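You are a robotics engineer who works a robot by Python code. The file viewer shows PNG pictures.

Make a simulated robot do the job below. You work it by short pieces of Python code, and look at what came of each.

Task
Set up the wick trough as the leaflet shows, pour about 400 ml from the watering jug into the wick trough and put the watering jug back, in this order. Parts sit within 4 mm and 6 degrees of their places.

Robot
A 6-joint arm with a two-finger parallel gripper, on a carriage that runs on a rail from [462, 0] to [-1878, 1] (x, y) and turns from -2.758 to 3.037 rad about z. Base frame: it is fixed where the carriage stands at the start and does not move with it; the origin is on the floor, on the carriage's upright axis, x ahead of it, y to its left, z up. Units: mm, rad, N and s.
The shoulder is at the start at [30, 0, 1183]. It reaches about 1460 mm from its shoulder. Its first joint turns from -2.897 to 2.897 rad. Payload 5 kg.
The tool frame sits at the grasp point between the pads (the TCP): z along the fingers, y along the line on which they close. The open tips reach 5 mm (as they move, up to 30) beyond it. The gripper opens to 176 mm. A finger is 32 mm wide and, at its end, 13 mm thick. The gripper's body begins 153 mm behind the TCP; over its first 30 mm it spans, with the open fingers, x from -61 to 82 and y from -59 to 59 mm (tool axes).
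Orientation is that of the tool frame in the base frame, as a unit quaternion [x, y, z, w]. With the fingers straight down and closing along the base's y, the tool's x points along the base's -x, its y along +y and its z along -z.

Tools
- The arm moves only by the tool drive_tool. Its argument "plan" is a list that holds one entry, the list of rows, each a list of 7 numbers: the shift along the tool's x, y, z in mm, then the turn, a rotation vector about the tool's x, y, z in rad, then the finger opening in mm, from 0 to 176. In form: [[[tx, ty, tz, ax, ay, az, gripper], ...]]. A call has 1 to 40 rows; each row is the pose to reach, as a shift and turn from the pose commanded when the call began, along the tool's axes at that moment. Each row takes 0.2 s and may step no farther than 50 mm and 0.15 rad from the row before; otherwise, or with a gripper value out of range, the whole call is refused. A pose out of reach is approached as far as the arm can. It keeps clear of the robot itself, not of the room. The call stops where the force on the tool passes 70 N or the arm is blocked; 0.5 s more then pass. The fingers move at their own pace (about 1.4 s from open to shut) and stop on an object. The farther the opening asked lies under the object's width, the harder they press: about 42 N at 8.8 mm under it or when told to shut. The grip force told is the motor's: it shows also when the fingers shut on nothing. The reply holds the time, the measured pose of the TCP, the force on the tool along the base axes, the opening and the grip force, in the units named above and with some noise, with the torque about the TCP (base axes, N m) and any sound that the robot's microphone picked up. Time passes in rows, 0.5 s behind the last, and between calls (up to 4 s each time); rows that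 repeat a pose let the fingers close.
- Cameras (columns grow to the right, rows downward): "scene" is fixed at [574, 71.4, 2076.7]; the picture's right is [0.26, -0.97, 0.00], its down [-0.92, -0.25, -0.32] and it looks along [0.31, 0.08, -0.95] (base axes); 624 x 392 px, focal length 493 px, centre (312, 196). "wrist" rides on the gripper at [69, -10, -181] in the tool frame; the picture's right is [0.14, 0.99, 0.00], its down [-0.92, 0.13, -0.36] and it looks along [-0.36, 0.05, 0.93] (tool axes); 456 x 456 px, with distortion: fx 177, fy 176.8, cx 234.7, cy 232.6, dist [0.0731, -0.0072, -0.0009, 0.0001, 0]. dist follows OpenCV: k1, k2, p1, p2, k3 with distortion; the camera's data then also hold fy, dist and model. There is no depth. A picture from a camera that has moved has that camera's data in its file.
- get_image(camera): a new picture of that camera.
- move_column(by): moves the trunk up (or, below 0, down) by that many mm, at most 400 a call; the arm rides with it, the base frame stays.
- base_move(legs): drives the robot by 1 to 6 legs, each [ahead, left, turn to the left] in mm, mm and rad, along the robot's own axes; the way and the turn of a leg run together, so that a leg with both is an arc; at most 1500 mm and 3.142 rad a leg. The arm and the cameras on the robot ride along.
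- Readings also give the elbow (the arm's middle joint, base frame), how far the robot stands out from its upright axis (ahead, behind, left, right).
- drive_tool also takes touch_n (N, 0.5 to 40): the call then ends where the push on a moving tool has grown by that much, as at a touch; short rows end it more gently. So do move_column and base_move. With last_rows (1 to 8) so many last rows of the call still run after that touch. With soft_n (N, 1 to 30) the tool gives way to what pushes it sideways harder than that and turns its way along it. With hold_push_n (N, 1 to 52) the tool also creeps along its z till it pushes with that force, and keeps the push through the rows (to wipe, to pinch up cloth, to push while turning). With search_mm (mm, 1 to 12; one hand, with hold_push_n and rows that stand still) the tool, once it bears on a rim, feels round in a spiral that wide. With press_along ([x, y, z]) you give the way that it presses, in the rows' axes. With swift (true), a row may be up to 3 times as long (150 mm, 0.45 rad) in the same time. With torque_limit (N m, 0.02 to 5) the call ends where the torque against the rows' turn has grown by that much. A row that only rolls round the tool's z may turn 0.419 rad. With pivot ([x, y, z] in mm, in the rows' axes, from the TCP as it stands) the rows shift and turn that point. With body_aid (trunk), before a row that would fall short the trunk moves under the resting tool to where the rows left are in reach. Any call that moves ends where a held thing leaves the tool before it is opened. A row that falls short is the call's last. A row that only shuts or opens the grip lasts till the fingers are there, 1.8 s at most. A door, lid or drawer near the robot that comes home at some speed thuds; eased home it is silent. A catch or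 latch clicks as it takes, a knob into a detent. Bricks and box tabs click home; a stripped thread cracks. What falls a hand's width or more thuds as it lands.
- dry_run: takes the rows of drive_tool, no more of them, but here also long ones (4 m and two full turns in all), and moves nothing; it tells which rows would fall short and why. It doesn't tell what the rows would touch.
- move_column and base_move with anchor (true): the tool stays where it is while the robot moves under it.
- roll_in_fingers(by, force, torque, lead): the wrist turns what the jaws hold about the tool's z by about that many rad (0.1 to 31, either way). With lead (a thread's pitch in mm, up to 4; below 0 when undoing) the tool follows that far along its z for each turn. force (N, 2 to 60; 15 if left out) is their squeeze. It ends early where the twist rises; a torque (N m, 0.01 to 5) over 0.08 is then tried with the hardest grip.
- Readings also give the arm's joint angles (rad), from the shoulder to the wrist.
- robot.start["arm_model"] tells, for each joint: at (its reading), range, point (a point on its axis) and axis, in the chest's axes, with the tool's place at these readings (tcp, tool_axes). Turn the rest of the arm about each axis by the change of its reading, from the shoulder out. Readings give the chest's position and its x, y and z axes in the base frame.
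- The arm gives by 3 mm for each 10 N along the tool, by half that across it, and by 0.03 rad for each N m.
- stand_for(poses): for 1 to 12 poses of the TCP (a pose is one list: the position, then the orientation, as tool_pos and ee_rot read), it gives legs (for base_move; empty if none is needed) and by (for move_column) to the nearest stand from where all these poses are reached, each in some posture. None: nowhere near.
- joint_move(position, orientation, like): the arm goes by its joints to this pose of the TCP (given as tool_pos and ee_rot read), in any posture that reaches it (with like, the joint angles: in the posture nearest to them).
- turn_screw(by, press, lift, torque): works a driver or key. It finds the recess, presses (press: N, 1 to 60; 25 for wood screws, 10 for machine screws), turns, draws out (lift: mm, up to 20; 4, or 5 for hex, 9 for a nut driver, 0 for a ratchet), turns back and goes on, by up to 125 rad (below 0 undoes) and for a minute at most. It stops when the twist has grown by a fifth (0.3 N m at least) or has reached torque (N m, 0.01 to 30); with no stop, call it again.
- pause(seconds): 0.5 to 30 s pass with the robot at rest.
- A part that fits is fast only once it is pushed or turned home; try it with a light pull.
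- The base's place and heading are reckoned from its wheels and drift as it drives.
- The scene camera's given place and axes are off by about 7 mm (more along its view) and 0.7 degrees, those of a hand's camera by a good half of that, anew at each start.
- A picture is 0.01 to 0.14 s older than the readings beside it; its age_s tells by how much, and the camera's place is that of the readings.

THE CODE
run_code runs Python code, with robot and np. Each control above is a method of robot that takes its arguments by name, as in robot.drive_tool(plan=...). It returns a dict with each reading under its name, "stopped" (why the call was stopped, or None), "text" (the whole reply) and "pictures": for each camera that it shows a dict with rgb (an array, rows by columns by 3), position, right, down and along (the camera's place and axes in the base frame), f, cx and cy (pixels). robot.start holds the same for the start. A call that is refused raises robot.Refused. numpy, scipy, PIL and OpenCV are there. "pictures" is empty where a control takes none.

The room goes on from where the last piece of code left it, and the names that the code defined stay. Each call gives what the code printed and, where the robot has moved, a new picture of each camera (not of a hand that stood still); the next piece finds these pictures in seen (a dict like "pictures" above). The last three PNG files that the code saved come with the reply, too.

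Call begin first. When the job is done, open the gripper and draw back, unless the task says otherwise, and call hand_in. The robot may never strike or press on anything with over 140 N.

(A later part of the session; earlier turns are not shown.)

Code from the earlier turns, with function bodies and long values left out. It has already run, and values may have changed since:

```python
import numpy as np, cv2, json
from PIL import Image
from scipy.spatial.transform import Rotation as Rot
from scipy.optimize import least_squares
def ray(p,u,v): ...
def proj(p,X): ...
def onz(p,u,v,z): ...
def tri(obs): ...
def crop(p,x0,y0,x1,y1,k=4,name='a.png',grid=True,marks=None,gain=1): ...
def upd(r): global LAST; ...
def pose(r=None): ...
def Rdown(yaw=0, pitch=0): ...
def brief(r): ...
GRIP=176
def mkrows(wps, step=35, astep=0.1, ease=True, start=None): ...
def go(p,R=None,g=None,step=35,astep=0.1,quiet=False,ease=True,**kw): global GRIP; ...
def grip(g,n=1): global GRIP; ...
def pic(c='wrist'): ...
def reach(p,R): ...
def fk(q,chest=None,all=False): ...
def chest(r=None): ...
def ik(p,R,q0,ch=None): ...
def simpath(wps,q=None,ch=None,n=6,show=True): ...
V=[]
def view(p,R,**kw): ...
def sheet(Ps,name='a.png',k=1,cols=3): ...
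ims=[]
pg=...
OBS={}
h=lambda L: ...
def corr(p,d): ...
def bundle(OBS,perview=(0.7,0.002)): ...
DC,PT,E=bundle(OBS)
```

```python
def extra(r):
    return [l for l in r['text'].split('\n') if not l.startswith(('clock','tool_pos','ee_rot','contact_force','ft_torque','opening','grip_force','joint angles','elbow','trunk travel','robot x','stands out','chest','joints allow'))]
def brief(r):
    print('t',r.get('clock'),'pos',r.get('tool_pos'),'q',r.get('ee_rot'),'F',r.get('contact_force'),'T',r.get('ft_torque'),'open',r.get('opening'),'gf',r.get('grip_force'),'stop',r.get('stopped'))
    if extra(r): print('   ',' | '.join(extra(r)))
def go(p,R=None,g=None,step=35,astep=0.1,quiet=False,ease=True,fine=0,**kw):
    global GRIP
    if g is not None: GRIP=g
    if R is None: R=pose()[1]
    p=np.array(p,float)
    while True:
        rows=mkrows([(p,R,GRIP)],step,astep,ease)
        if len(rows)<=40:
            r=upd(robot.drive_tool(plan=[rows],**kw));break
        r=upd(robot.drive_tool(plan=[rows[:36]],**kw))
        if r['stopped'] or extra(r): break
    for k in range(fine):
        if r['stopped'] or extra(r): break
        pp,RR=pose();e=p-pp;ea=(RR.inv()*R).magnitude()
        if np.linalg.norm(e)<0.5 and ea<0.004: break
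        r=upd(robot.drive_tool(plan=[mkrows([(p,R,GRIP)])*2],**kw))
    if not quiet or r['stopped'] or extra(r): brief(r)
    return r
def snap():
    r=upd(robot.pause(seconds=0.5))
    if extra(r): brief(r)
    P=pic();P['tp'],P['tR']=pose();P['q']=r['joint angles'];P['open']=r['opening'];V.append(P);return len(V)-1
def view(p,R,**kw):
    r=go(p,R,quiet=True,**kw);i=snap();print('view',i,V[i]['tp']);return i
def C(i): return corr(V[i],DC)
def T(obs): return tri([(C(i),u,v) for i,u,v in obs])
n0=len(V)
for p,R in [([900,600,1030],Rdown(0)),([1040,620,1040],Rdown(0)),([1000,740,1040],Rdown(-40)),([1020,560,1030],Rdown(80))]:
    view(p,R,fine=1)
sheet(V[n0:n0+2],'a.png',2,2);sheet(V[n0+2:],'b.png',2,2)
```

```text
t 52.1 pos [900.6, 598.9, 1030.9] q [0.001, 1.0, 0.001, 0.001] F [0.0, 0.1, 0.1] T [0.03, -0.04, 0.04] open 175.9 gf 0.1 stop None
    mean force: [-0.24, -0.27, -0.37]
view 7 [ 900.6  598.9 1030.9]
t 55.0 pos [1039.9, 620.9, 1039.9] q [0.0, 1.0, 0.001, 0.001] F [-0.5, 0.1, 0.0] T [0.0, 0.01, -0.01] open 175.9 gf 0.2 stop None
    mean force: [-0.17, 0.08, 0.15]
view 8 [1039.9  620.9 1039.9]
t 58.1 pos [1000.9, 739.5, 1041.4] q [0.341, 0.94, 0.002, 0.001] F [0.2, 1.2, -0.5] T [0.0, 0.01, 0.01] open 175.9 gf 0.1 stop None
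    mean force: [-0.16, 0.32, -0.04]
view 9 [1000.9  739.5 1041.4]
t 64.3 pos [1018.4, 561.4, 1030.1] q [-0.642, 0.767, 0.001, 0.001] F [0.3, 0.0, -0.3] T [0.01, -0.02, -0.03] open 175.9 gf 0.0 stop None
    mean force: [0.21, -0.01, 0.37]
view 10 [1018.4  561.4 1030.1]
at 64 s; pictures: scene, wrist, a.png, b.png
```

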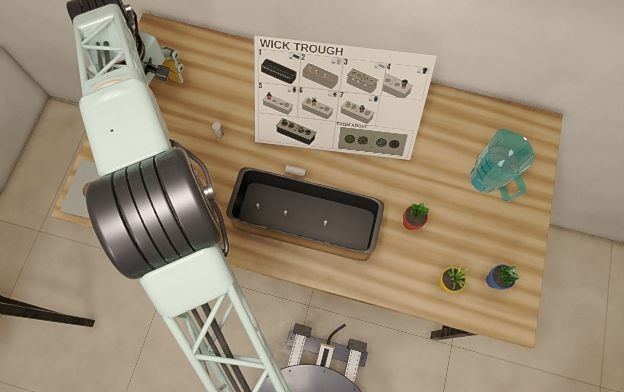

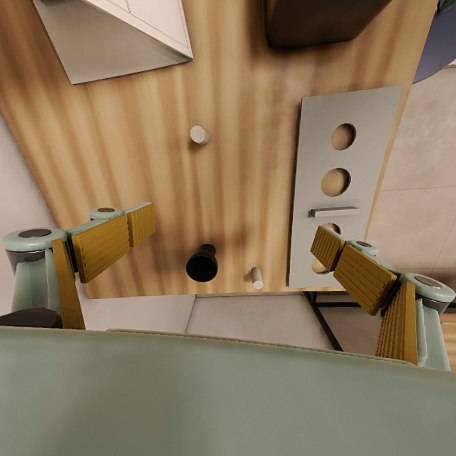

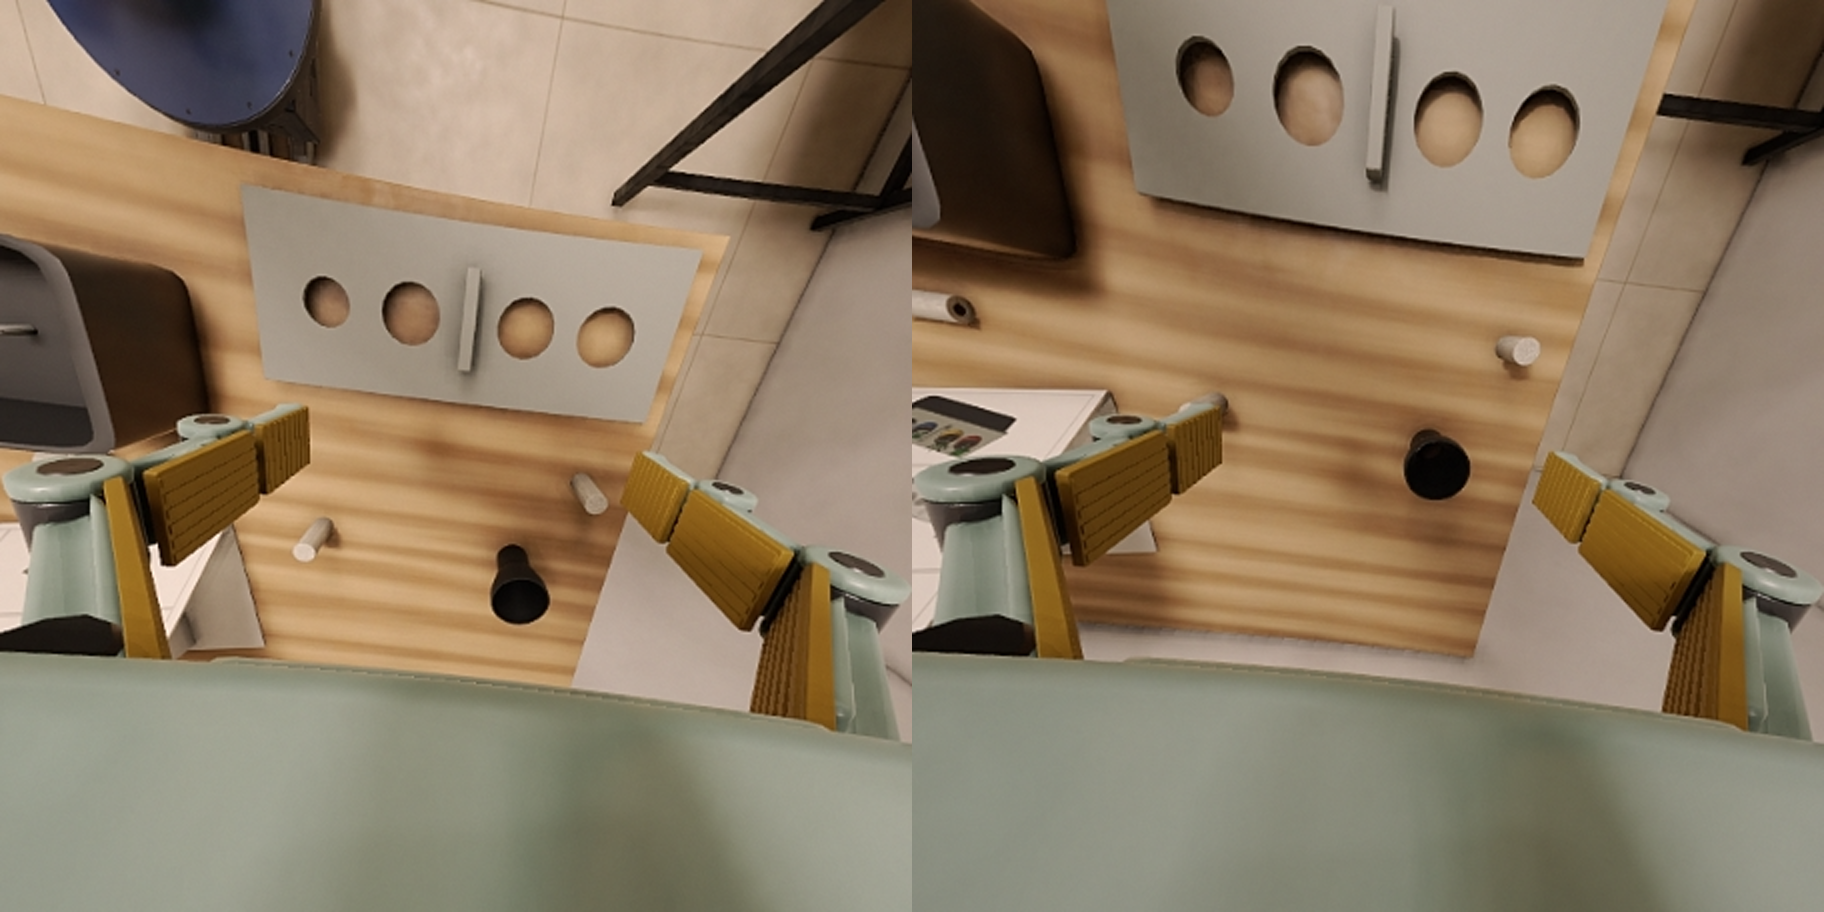

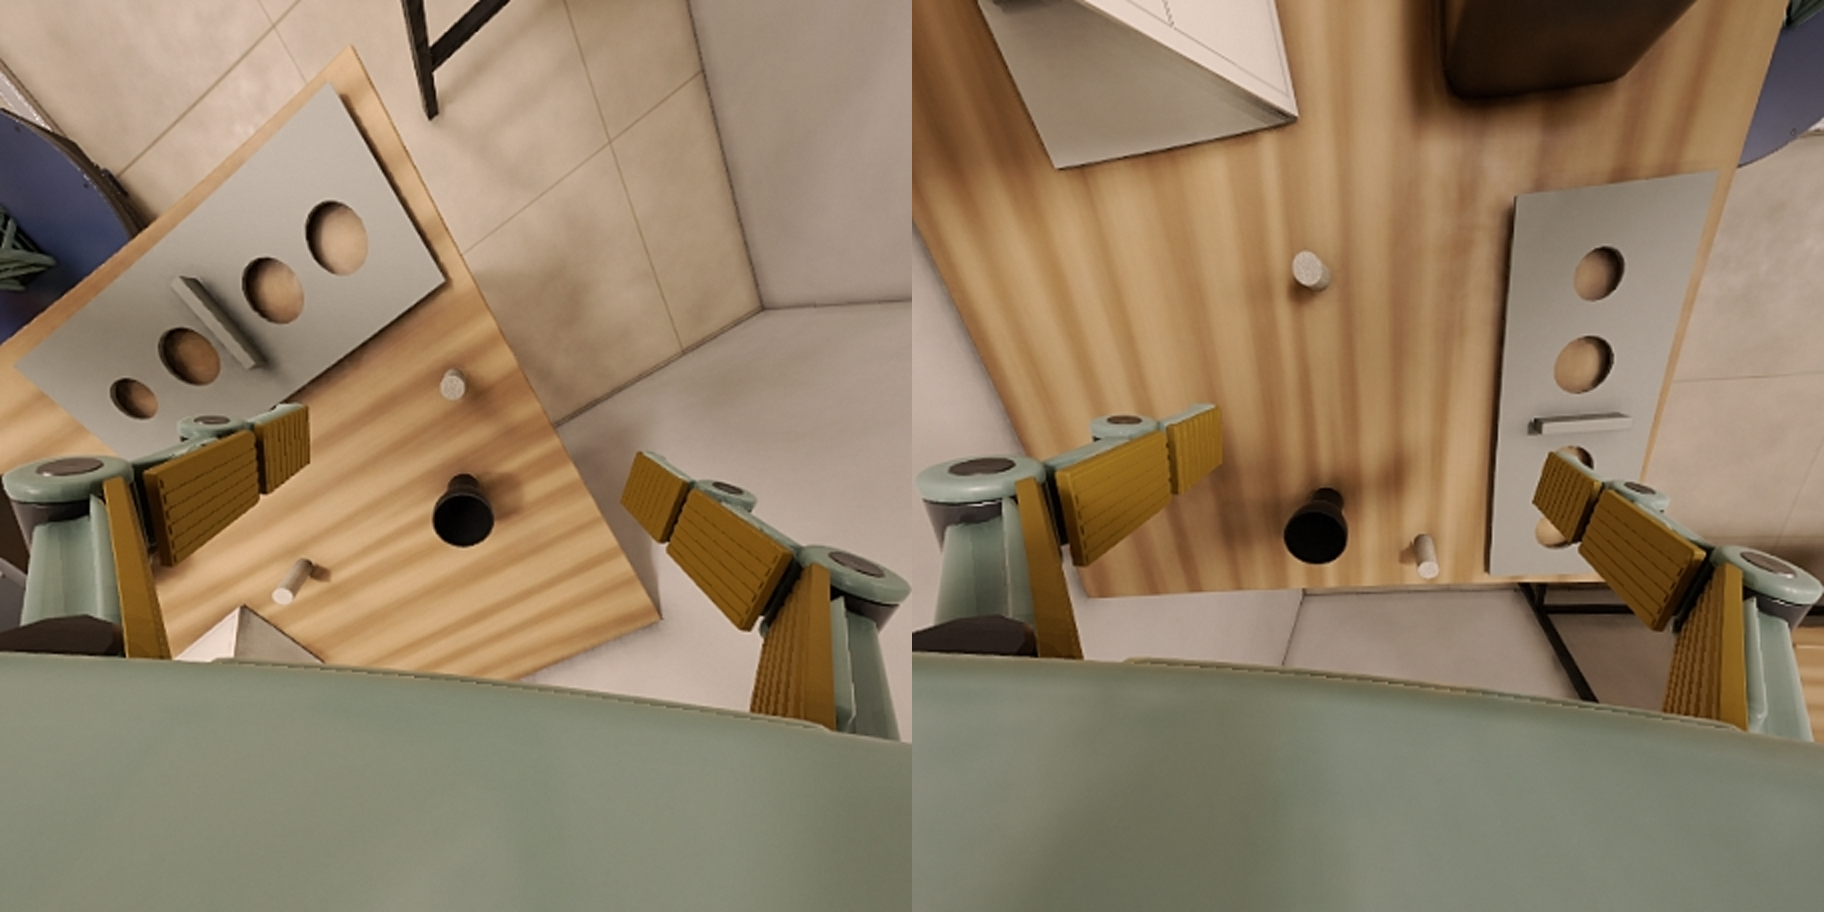

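```python
_e=extra
def extra(r): return [l for l in _e(r) if not l.startswith('mean force')]
OBS['dFR']+=h([(7,265,378),(8,1138-912,193),(10,1517-912,196)])
OBS['dNR']+=h([(7,241,186),(9,17,366),(10,1719-912,170)])
OBS['dFL']=h([(7,642,422),(8,1583-912,257),(9,445,280),(10,1489-912,573)])
OBS['dNL']=h([(7,701,251),(9,329,82)])
OBS['lf']+=h([(8,1107-912,390),(10,1297-912,117)])
OBS['w2']+=h([(7,304.5,552),(9,283,595.5),(10,1307.5-912,267)])
OBS['w1']=h([(7,595,503),(8,1525.5-912,350.5),(9,452.5,385),(10,1428.5-912,569)])
OBS['fill']=h([(7,520,600),(8,1437-912,469),(9,463,518),(10,1315-912,537.5)])
OBS['tBL']=h([(8,1474-912,656),(9,661,619),(10,1087-912,597)])
OBS['tFL']=h([(7,729,237),(9,351,44)])
DC,PT,E=bundle(OBS)
print('handle',T(h([(7,474,267),(8,1385-912,7),(9,176,284),(10,1631-912,422)])),T(h([(7,464,370),(8,1374-912,169),(9,247,366),(10,1541-912,427)])))
print('lying wick bore end',T(h([(8,960-912,309),(6,1258-912,523),(5,570,476)])))
print('lying wick top end',T(h([(1,1206-912,247),(2,355,396),(4,1527-912,370),(5,558,533)])))
```

```text
d [-0.947  1.671  0.459] [-4.012  0.208 -1.824] sd [0.474 1.563 3.746] [1.739 1.354 1.578] cost 90.08667258250836 97
peg0 [898.553 288.351 882.324] [0.411 0.449 4.113] [0.3, 0.3, 0.8, 1.0, 0.4, 0.2, 0.9]
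peg1 [899.528 215.471 881.864] [0.437 0.445 4.118] [0.3, 0.4, 0.5, 0.4, 0.4, 0.1, 1.0]
peg2 [901.112 111.304 882.019] [0.532 0.609 4.161] [0.5, 0.2, 0.4, 0.6, 0.2, 1.0]
dFR [909.201 407.461 862.223] [0.469 0.493 4.121] [0.9, 1.1, 0.7, 1.5, 0.5, 0.1, 0.5]
dNR [763.529 403.3   861.494] [0.577 0.545 4.095] [1.1, 0.4, 0.4, 1.6, 0.7, 0.7, 1.0, 1.0]
lf [1074.079  352.906  854.46 ] [0.602 0.508 4.106] [0.2, 1.2, 0.8, 0.5, 1.4, 0.7, 0.3, 1.5]
w2 [1072.571  453.352  901.418] [0.592 0.523 4.096] [0.4, 0.2, 1.0, 0.5, 0.2, 0.4]
dFL [899.674 776.526 857.986] [0.805 0.901 4.313] [0.3, 0.8, 0.4, 0.1]
dNL [754.65  772.553 862.361] [1.107 0.939 4.426] [0.4, 0.8]
w1 [977.243 736.612 897.974] [0.736 0.785 4.234] [0.2, 0.2, 0.2, 0.6]
fill [1087.261  679.103  920.391] [0.864 0.715 4.212] [0.2, 0.5, 0.1, 0.9]
tBL [1390.85   799.408  845.476] [2.666 1.499 4.696] [1.2, 0.3, 0.9]
tFL [739.369 799.659 845.655] [1.224 1.044 4.495] [0.2, 1.0]
handle (array([793.407, 588.22 , 884.752]), [2.2, 0.4, 2.6, 0.2]) (array([870.893, 590.281, 885.709]), [1.5, 1.4, 2.3, 2.0])
lying wick bore end (array([1019.658,  250.365,  859.696]), [0.9, 1.4, 0.7])
lying wick top end (array([1021.086,  197.127,  865.022]), [1.8, 1.0, 0.8, 0.9])
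at 64 s; pictures: none, as the robot has not moved
```

```python
go([990,560,1000],Rdown(0),fine=1)
ims=[];FV={}
for g in [100,60,24,0]:
    grip(g,2);i=snap();FV[g]=i;ims.append(V[i])
sheet(ims,'a.png',2,2)
go([990,560,915],Rdown(0),fine=1)
r=go([990,560,860],Rdown(0),step=2,ease=False,touch_n=3)
r=upd(robot.pause(seconds=0.5));brief(r)
```

```text
t 68.6 pos [989.4, 561.0, 1000.2] q [0.002, 1.0, -0.006, -0.001] F [-0.2, 0.1, -0.7] T [0.0, -0.01, -0.03] open 175.9 gf 0.0 stop None
t 69.7 pos [989.6, 560.6, 999.9] q [0.002, 1.0, -0.005, 0.002] F [0.7, -0.2, -0.1] T [0.03, -0.03, 0.04] open 100.2 gf 0.0 stop None
t 71.4 pos [989.6, 560.7, 999.9] q [0.002, 1.0, -0.005, 0.002] F [0.4, 0.0, 0.2] T [-0.01, -0.01, 0.01] open 60.1 gf 0.0 stop None
t 72.9 pos [989.5, 560.7, 999.9] q [0.002, 1.0, -0.005, 0.002] F [0.6, 1.1, -1.0] T [0.03, 0.0, 0.01] open 24.1 gf 0.0 stop None
t 74.4 pos [989.6, 560.7, 999.9] q [0.002, 1.0, -0.005, 0.002] F [-0.4, 1.0, 0.6] T [0.03, -0.01, -0.02] open 0.0 gf 31.8 stop None
t 76.8 pos [989.8, 559.4, 917.4] q [-0.001, 1.0, 0.003, -0.001] F [1.0, -0.9, -0.1] T [0.07, 0.02, -0.03] open 0.0 gf 31.8 stop None
t 81.8 pos [990.6, 559.0, 875.8] q [-0.001, 1.0, 0.003, 0.0] F [0.1, 0.2, 0.5] T [-0.01, 0.0, 0.0] open 0.0 gf 31.9 stop stopped in row 23: the force on the tool changed by as much as was asked; the commanded pose now lies on the row's line, as far along as the tool got
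    stopped in row 23: the force on the tool changed by as much as was asked; the commanded pose now lies on the row's line, as far along as the tool got
t 82.3 pos [990.6, 559.0, 875.8] q [-0.001, 1.0, 0.003, 0.0] F [0.5, 0.3, 0.8] T [0.01, 0.03, 0.01] open 0.0 gf 32.4 stop None
at 82 s; pictures: scene, wrist, a.png
```

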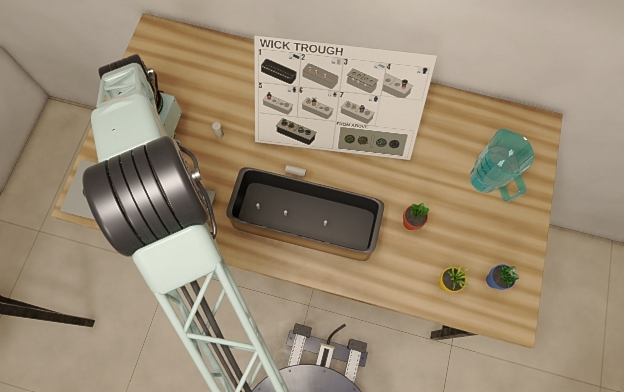

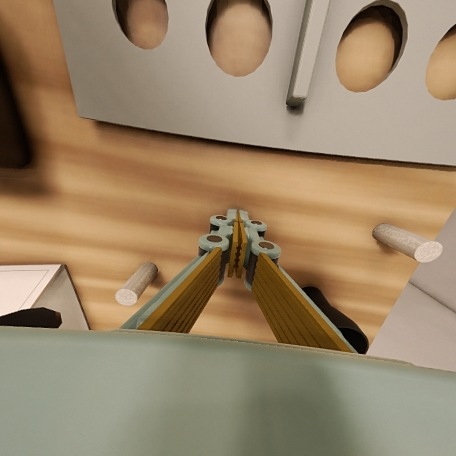

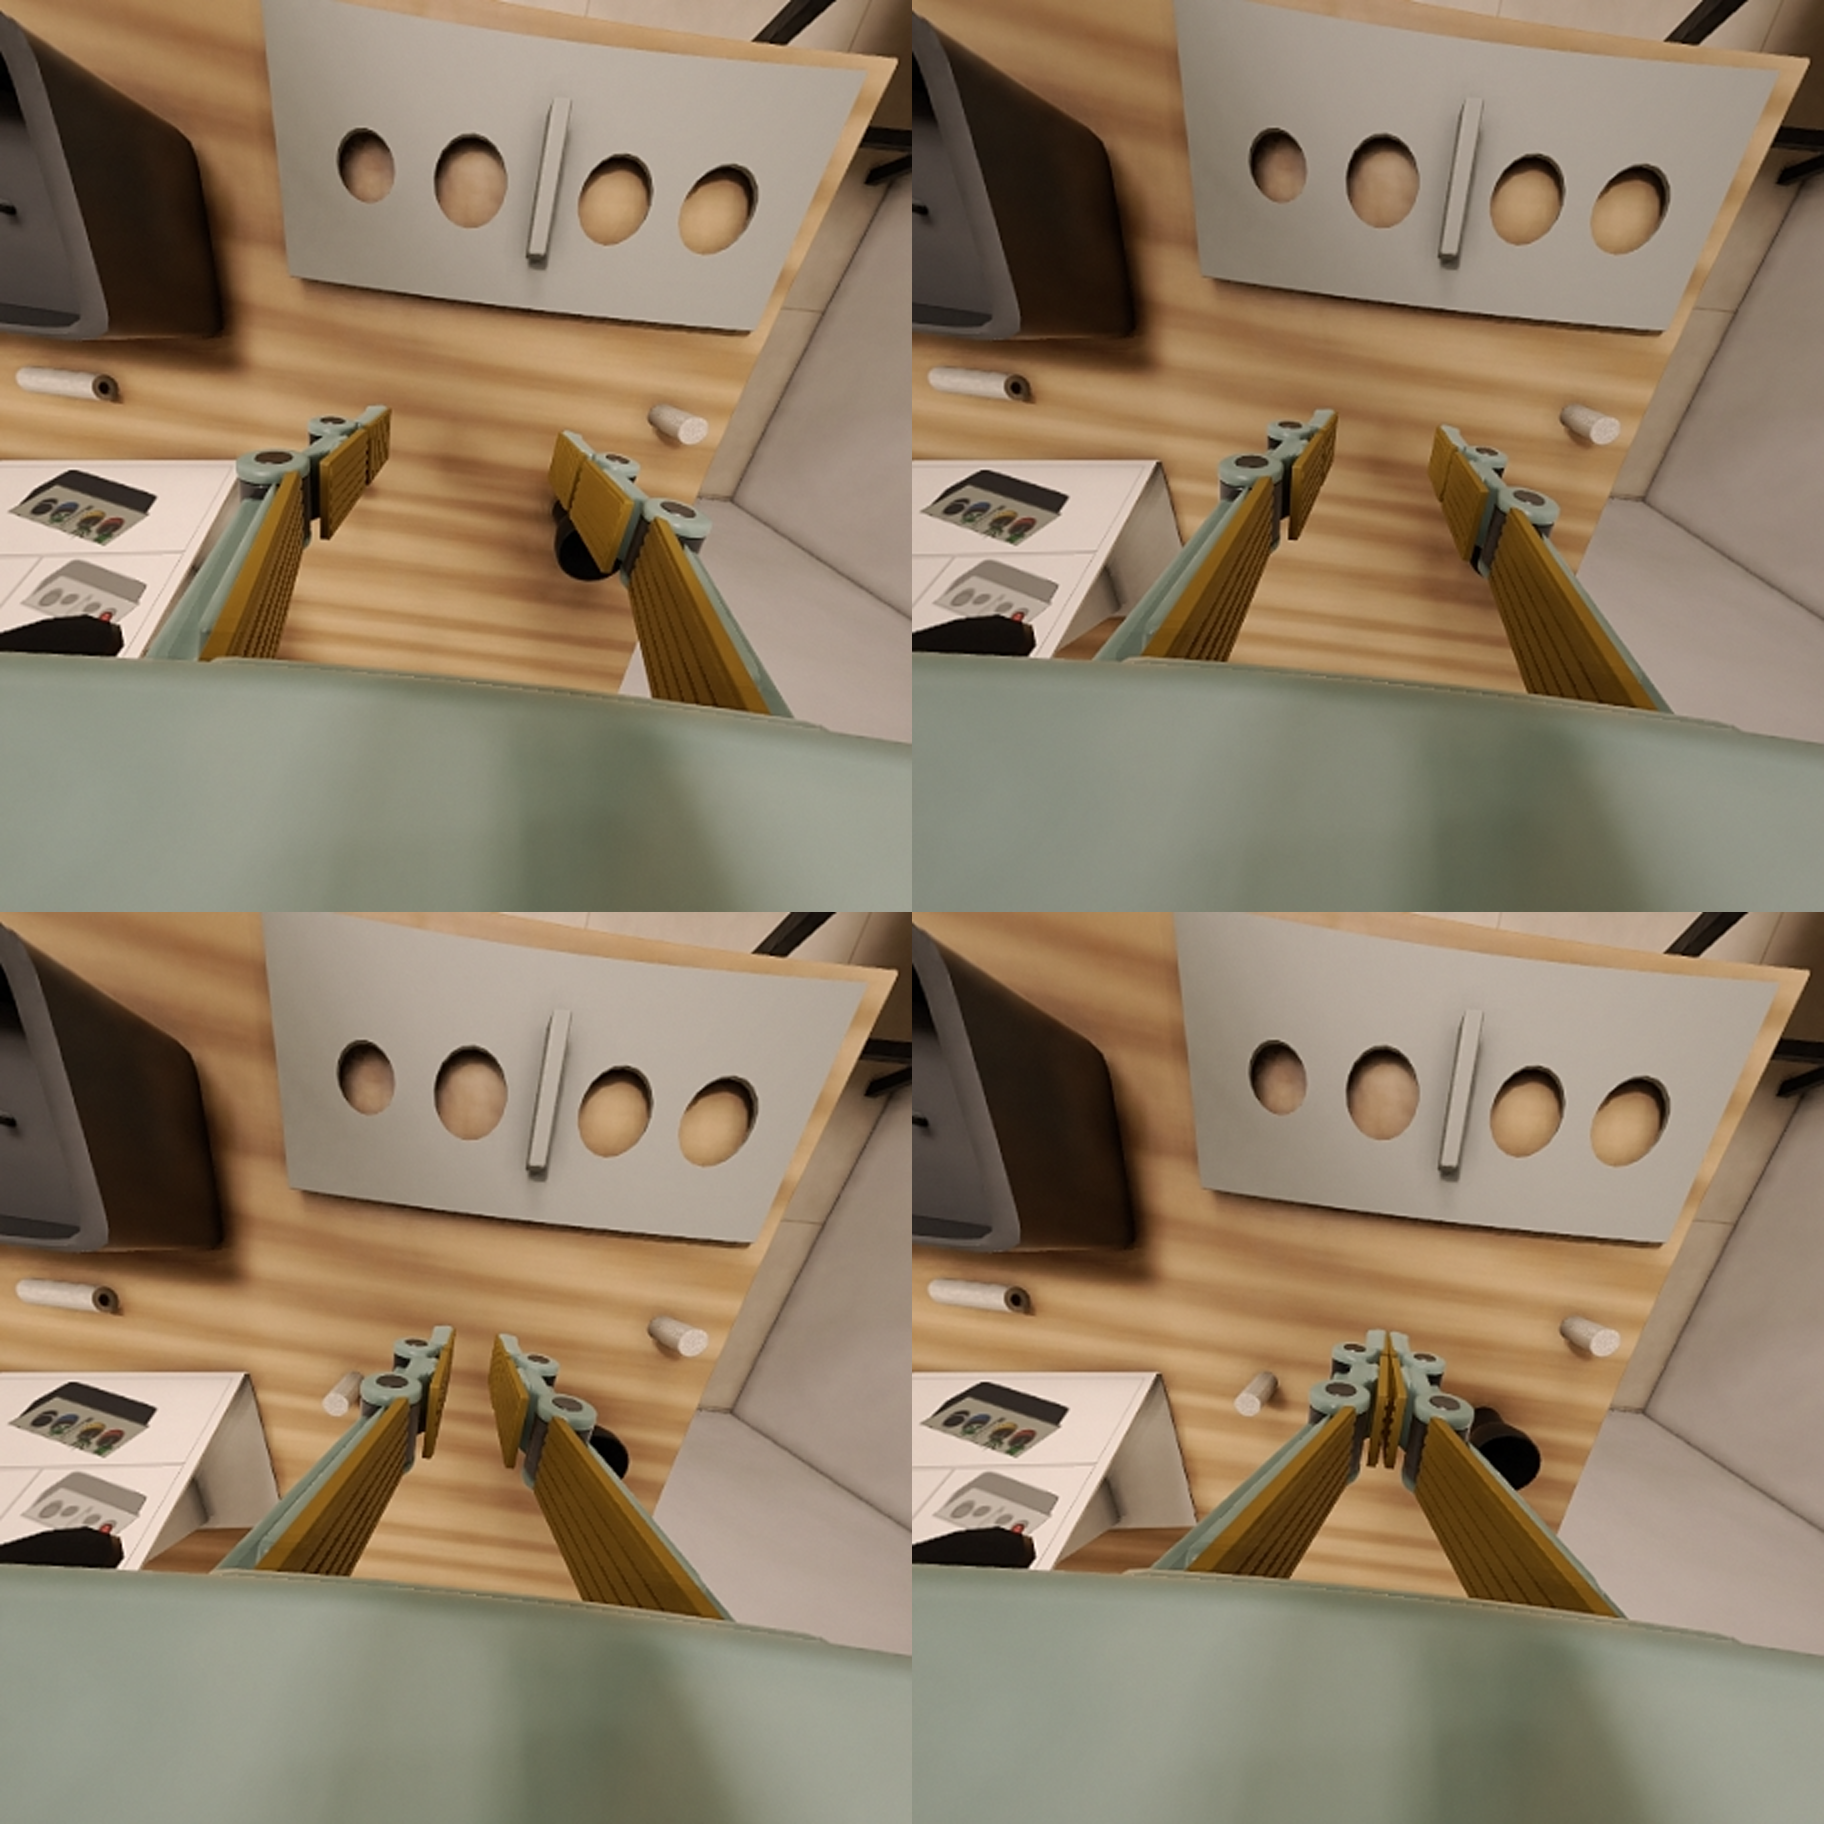

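```python
ic=snap()
go([990,560,1000],Rdown(0))
def intool(i,u,v,axis,val):
    o,d=ray(C(i),u,v);R=V[i]['tR'];o=R.inv().apply(o-V[i]['tp']);d=R.inv().apply(d)
    return o+d*(val-o[axis])/d[axis]
crop(V[FV[100]],100,190,380,310,6,'a.png');crop(V[FV[24]],160,190,320,310,9,'b.png')
a=crop(V[FV[24]],0,170,80,215,12,None,gain=1.3);b=crop(V[ic],365,215,445,270,12,None)
Image.fromarray(np.vstack([a,b])).save('c.png')
```

```text
t 84.5 pos [988.9, 561.6, 1001.0] q [0.0, 1.0, -0.002, 0.0] F [-0.2, -0.1, 0.4] T [-0.03, 0.02, 0.01] open 0.0 gf 31.9 stop None
at 85 s; pictures: scene, wrist, a.png, b.png, c.png
```

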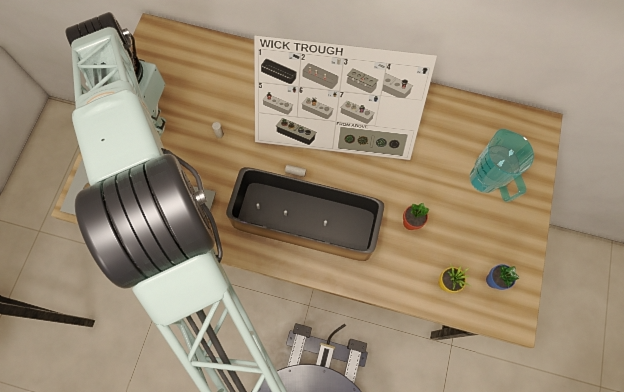

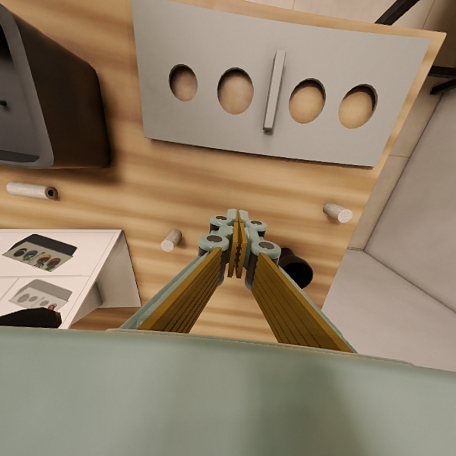

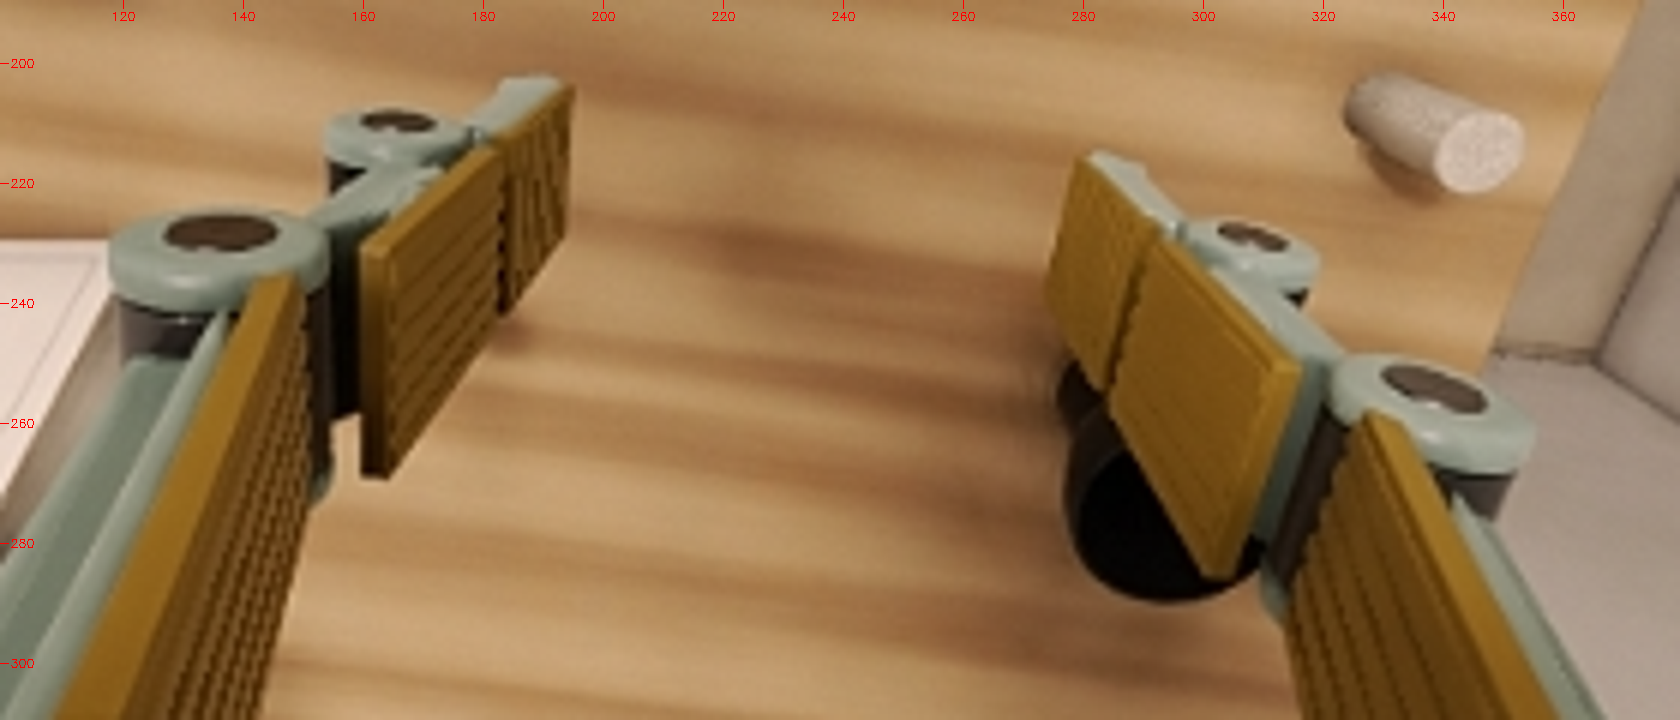

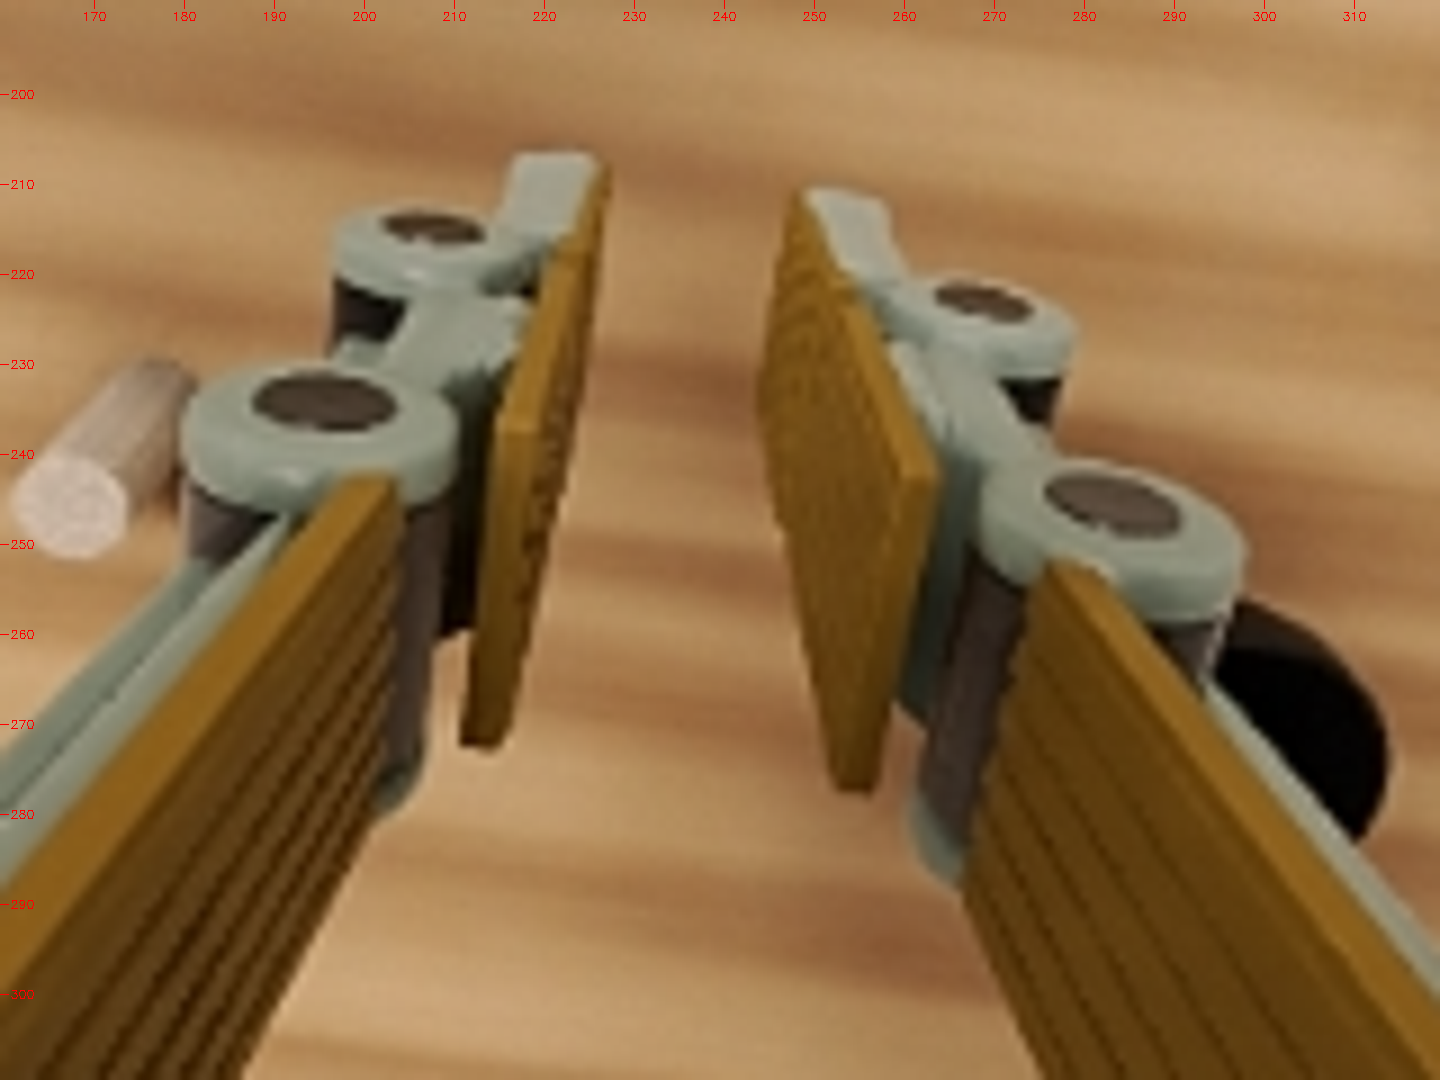

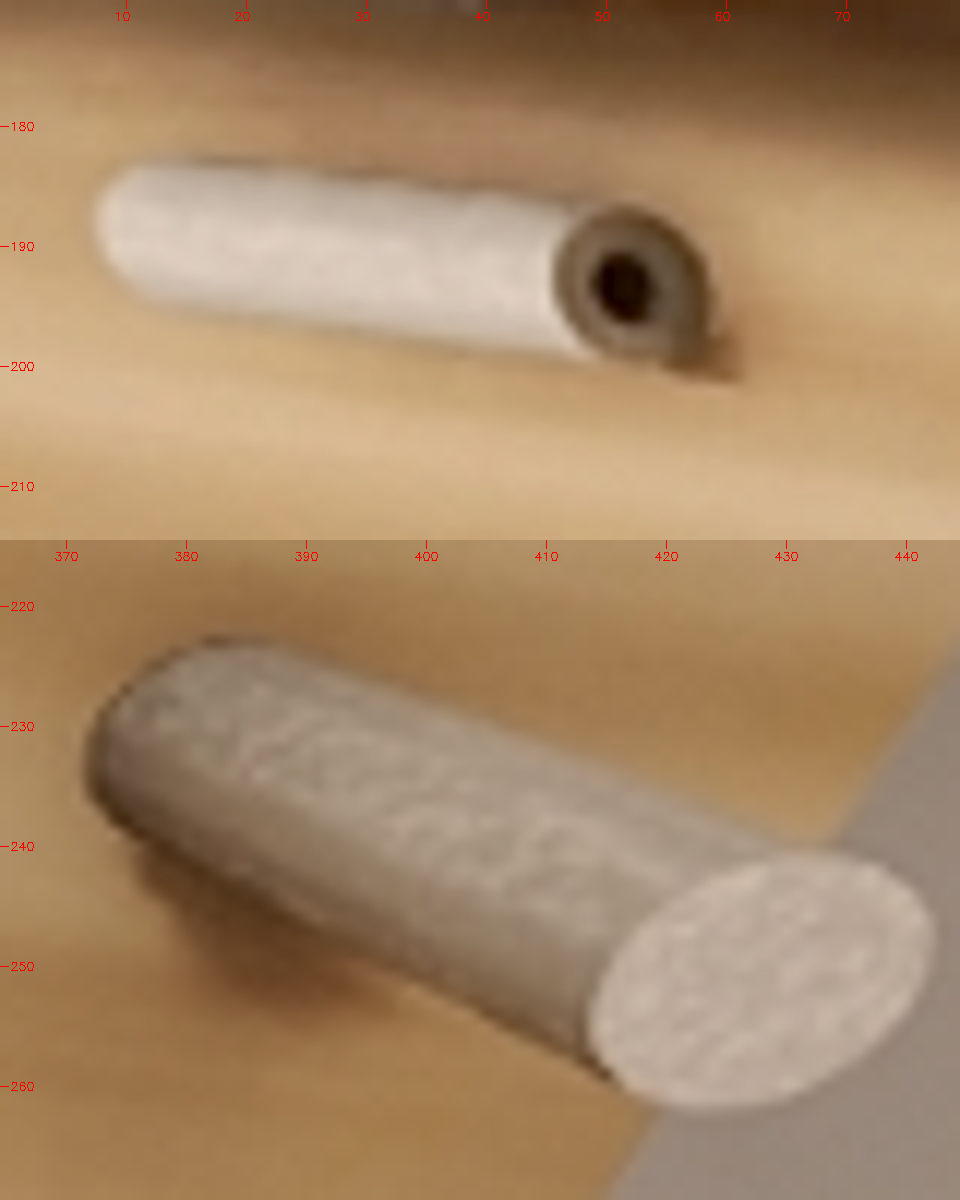

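```python
def cp(x0,y0,k,X,Y): return (x0+X/k-.5,y0+Y/k-.5)
i=FV[100]
for n,X,Y,s_ in [('tipL+',573,88,-1),('tipL-',567,238,-1),('tipR+',1078,160,1),('tipR-',1043,290,1),('midL+',500,152,-1),('midL-',502,318,-1),('topL+',388,242,-1),('topL-',388,478,-1),('topR+',1275,370,1),('topR-',1203,575,1)]:
    print(n,intool(i,*cp(100,190,6,X,Y),1,50*s_))
i=FV[24]
for n,X,Y,s_ in [('tipL+',608,165,-1),('tipR+',792,192,1),('tipR-',757,400,1)]:
    print(n,intool(i,*cp(160,190,9,X,Y),1,12*s_),intool(i,*cp(160,190,9,X,Y),2,29))
for n,X,Y in [('kn1',333,240),('kn1',1078,335),('kn2',182,430),('kn2',1246,555)]:
    print(n,intool(i,*cp(160,190,9,X,Y),0,17))
# wick top outline
pts=[cp(365,215,12,X,Y-540) for X,Y in [(590,1015),(935,935),(810,852),(720,1108),(665,900),(860,1055)]]
for z in [898,900,902]:
    Q=np.array([onz(C(ic),u,v,z) for u,v in pts])[:,:2]
    o=least_squares(lambda x:np.linalg.norm(Q-x[:2],axis=1)-x[2],[*Q.mean(0),10]);print(z,o.x,o.fun)
# trough rim corners (outer) from several views
print(T(h([(5,322,333),(6,1226-912,234),(0,728,194)])))
print(T(h([(6,1322-912,488),(1,1330-912,473),(0,683,462)])))
```

```text
tipL+ [ 14.845 -50.     31.095]
tipL- [-18.601 -50.     34.036]
tipR+ [17.377 50.    19.084]
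tipR- [-11.239  50.     21.263]
midL+ [ 16.754 -50.    -22.917]
midL- [-13.622 -50.    -17.912]
topL+ [ 19.251 -50.    -68.726]
topL- [-11.719 -50.    -68.576]
topR+ [ 19.33  50.   -72.61]
topR- [ -9.532  50.    -71.725]
tipL+ [  2.193 -12.     87.608] [ 16.407 -11.449  29.   ]
tipR+ [19.562 12.    15.178] [16.196 13.517 29.   ]
tipR- [-8.464 12.    14.105] [-14.257  13.644  29.   ]
kn1 [ 17.    -37.916 -22.055]
kn1 [ 17.     40.733 -20.256]
kn2 [ 17.    -38.816 -72.488]
kn2 [ 17.     41.722 -70.463]
898 [978.556 739.856  11.522] [-0.057  0.066 -0.19  -0.053  0.194  0.04 ]
900 [977.859 737.43   11.378] [-0.057  0.065 -0.187 -0.052  0.192  0.039]
902 [977.163 735.004  11.233] [-0.056  0.064 -0.185 -0.052  0.19   0.039]
(array([828.753, 333.687, 927.372]), [11.1, 6.9, 5.7])
(array([955.39 , 340.572, 955.802]), [2.5, 8.7, 9.4])
at 85 s; pictures: none, as the robot has not moved
```

```python
OBS['w1']+=[(ic,*cp(365,215,12,762,980-540))]+h([(FV[100],692,429)])
OBS['w2']+=[(FV[24],*cp(160,190,9,70,507))]
OBS['dFR']+=h([(FV[100],290,275)])
FO=[(FV[100],cp(100,190,6,573,88),1,-1,100),(FV[100],cp(100,190,6,567,238),-1,-1,100),(FV[100],cp(100,190,6,1078,160),1,1,100),(FV[100],cp(100,190,6,1043,290),-1,1,100),
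    (FV[24],cp(160,190,9,608,165),1,-1,24),(FV[24],cp(160,190,9,792,192),1,1,24),(FV[24],cp(160,190,9,757,400),-1,1,24)]
def bundle(OBS,perview=(0.7,0.002),verbose=True):
    names=list(OBS);vs=sorted({o[0] for n in names for o in OBS[n]})
    X0=np.array([tri([(V[i],u,v) for i,u,v in OBS[n]])[0] for n in names]);N=len(names)
    def f(x):
        d=x[:6];fp=x[6:10];X=x[10:10+3*N].reshape(-1,3);E=x[10+3*N:].reshape(-1,6)
        Cc={i:corr(V[i],d+E[k]) for k,i in enumerate(vs)}
        res=[(proj(Cc[i],X[k])[0]-[u,v])/0.35 for k,n in enumerate(names) for i,u,v in OBS[n]]
        for i,uv,sx,sy,g in FO:
            Xt=V[i]['tR'].apply([sx*fp[0],sy*(g/2+fp[1]),fp[2] if g==24 else fp[3]])+V[i]['tp']
            res.append((proj(corr(V[i],d),Xt)[0]-uv)/0.35)
        return np.r_[np.concatenate(res),d[:3]/4,d[3:]/0.007,(E[:,:3]/perview[0]).ravel(),(E[:,3:]/perview[1]).ravel(),(fp-[16,0,29,27])/[1,.5,1,3]]
    o=least_squares(f,np.r_[np.zeros(6),16,0,29,27,X0.ravel(),np.zeros(6*len(vs))],loss='soft_l1',f_scale=2,x_scale='jac')
    sd=np.sqrt(np.diag(np.linalg.inv(o.jac.T@o.jac)))
    d=o.x[:6];X=o.x[10:10+3*N].reshape(-1,3)
    print('d',d[:3],d[3:]*1000,'sd',sd[:3],sd[3:6]*1000,'fp',o.x[6:10],'cost',2*o.cost,len(o.fun)-len(o.x))
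    if verbose:
      for k,n in enumerate(names): print(n,X[k],sd[10+3*k:13+3*k],[np.round(np.linalg.norm(proj(corr(V[i],d),X[k])[0]-[u,v]),1).item() for i,u,v in OBS[n]])
    return d,dict(zip(names,X)),dict(zip(vs,o.x[10+3*N:].reshape(-1,6)))
DC,PT,E=bundle(OBS)
def rrect(cx,cy,yaw,a,b,r,z,n=12):
    # a: half size along x, b: half size along y
    P=[]
    for (sx,sy,a0) in [(1,1,0),(-1,1,90),(-1,-1,180),(1,-1,270)]:
        for t in np.linspace(0,90,5): P.append([sx*(a-r)+r*np.cos(np.radians(a0+t)),sy*(b-r)+r*np.sin(np.radians(a0+t))])
    P=np.array(P);Q=[]
    for k in range(20):
        m=n if k%5==4 else 1
        for t in np.arange(m)/m: Q.append(P[k]+(P[(k+1)%20]-P[k])*t)
    Q=np.array(Q);c,s_=np.cos(yaw),np.sin(yaw)
    return np.c_[cx+c*Q[:,0]-s_*Q[:,1],cy+s_*Q[:,0]+c*Q[:,1],np.full(len(Q),z)]
def over(i,pts,k=2,gain=1.3,box=(0,0,456,456)):
    c=C(i) if isinstance(i,int) else i
    pts=np.array(pts);m=(pts-c['position'])@c['along']/np.linalg.norm(pts-c['position'],axis=1)>0.45
    return crop(c,*box,k,None,grid=False,marks=proj(c,pts[m]),gain=gain)
M=np.vstack([rrect(900,160,0.015,73,184,20,940),rrect(900,160,0.015,68,174,15,940)])
sheet([over(i,M,box=(0,0,456,350)) for i in (0,2,3,5)],'a.png',1,2)
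```

```text
d [-2.167  2.353 -0.931] [-4.331  0.257 -0.942] sd [0.341 0.572 1.467] [1.715 1.345 1.447] fp [15.373  0.509 29.25  25.432] cost 122.58799185346749 119
peg0 [898.649 287.842 883.978] [0.412 0.425 1.667] [0.8, 0.6, 1.6, 1.5, 0.6, 1.0, 1.1]
peg1 [899.596 214.987 883.445] [0.441 0.428 1.676] [0.6, 0.8, 1.4, 0.8, 0.6, 0.8, 1.2]
peg2 [901.102 110.792 883.456] [0.529 0.592 1.773] [0.7, 1.2, 0.6, 0.3, 0.8, 1.2]
dFR [909.336 406.867 864.046] [0.444 0.438 1.692] [1.0, 0.9, 0.5, 1.4, 0.7, 0.2, 0.9, 0.8]
dNR [763.857 402.774 863.427] [0.56  0.495 1.653] [1.9, 0.6, 1.4, 1.5, 1.2, 0.6, 0.5, 0.9]
lf [1074.154  352.275  856.18 ] [0.602 0.462 1.645] [0.6, 0.8, 1.5, 0.7, 2.0, 0.5, 0.4, 2.0]
w2 [1072.533  452.62   903.393] [0.566 0.454 1.652] [0.6, 1.2, 1.3, 0.4, 0.2, 0.7, 0.4]
dFL [900.106 775.4   860.501] [0.739 0.843 2.079] [0.5, 0.6, 0.0, 0.6]
dNL [755.41  771.495 864.838] [1.041 0.882 2.289] [0.5, 0.2]
w1 [977.495 735.358 901.072] [0.637 0.72  1.773] [0.4, 0.4, 0.7, 0.9, 1.7, 0.5]
fill [1087.28   678.038  922.688] [0.852 0.649 1.877] [0.1, 0.5, 0.5, 1.5]
tBL [1390.414  798.041  847.791] [2.621 1.445 2.773] [1.1, 0.3, 1.3]
tFL [740.221 798.531 848.227] [1.155 0.989 2.419] [0.3, 0.4]
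at 85 s; pictures: a.png
```

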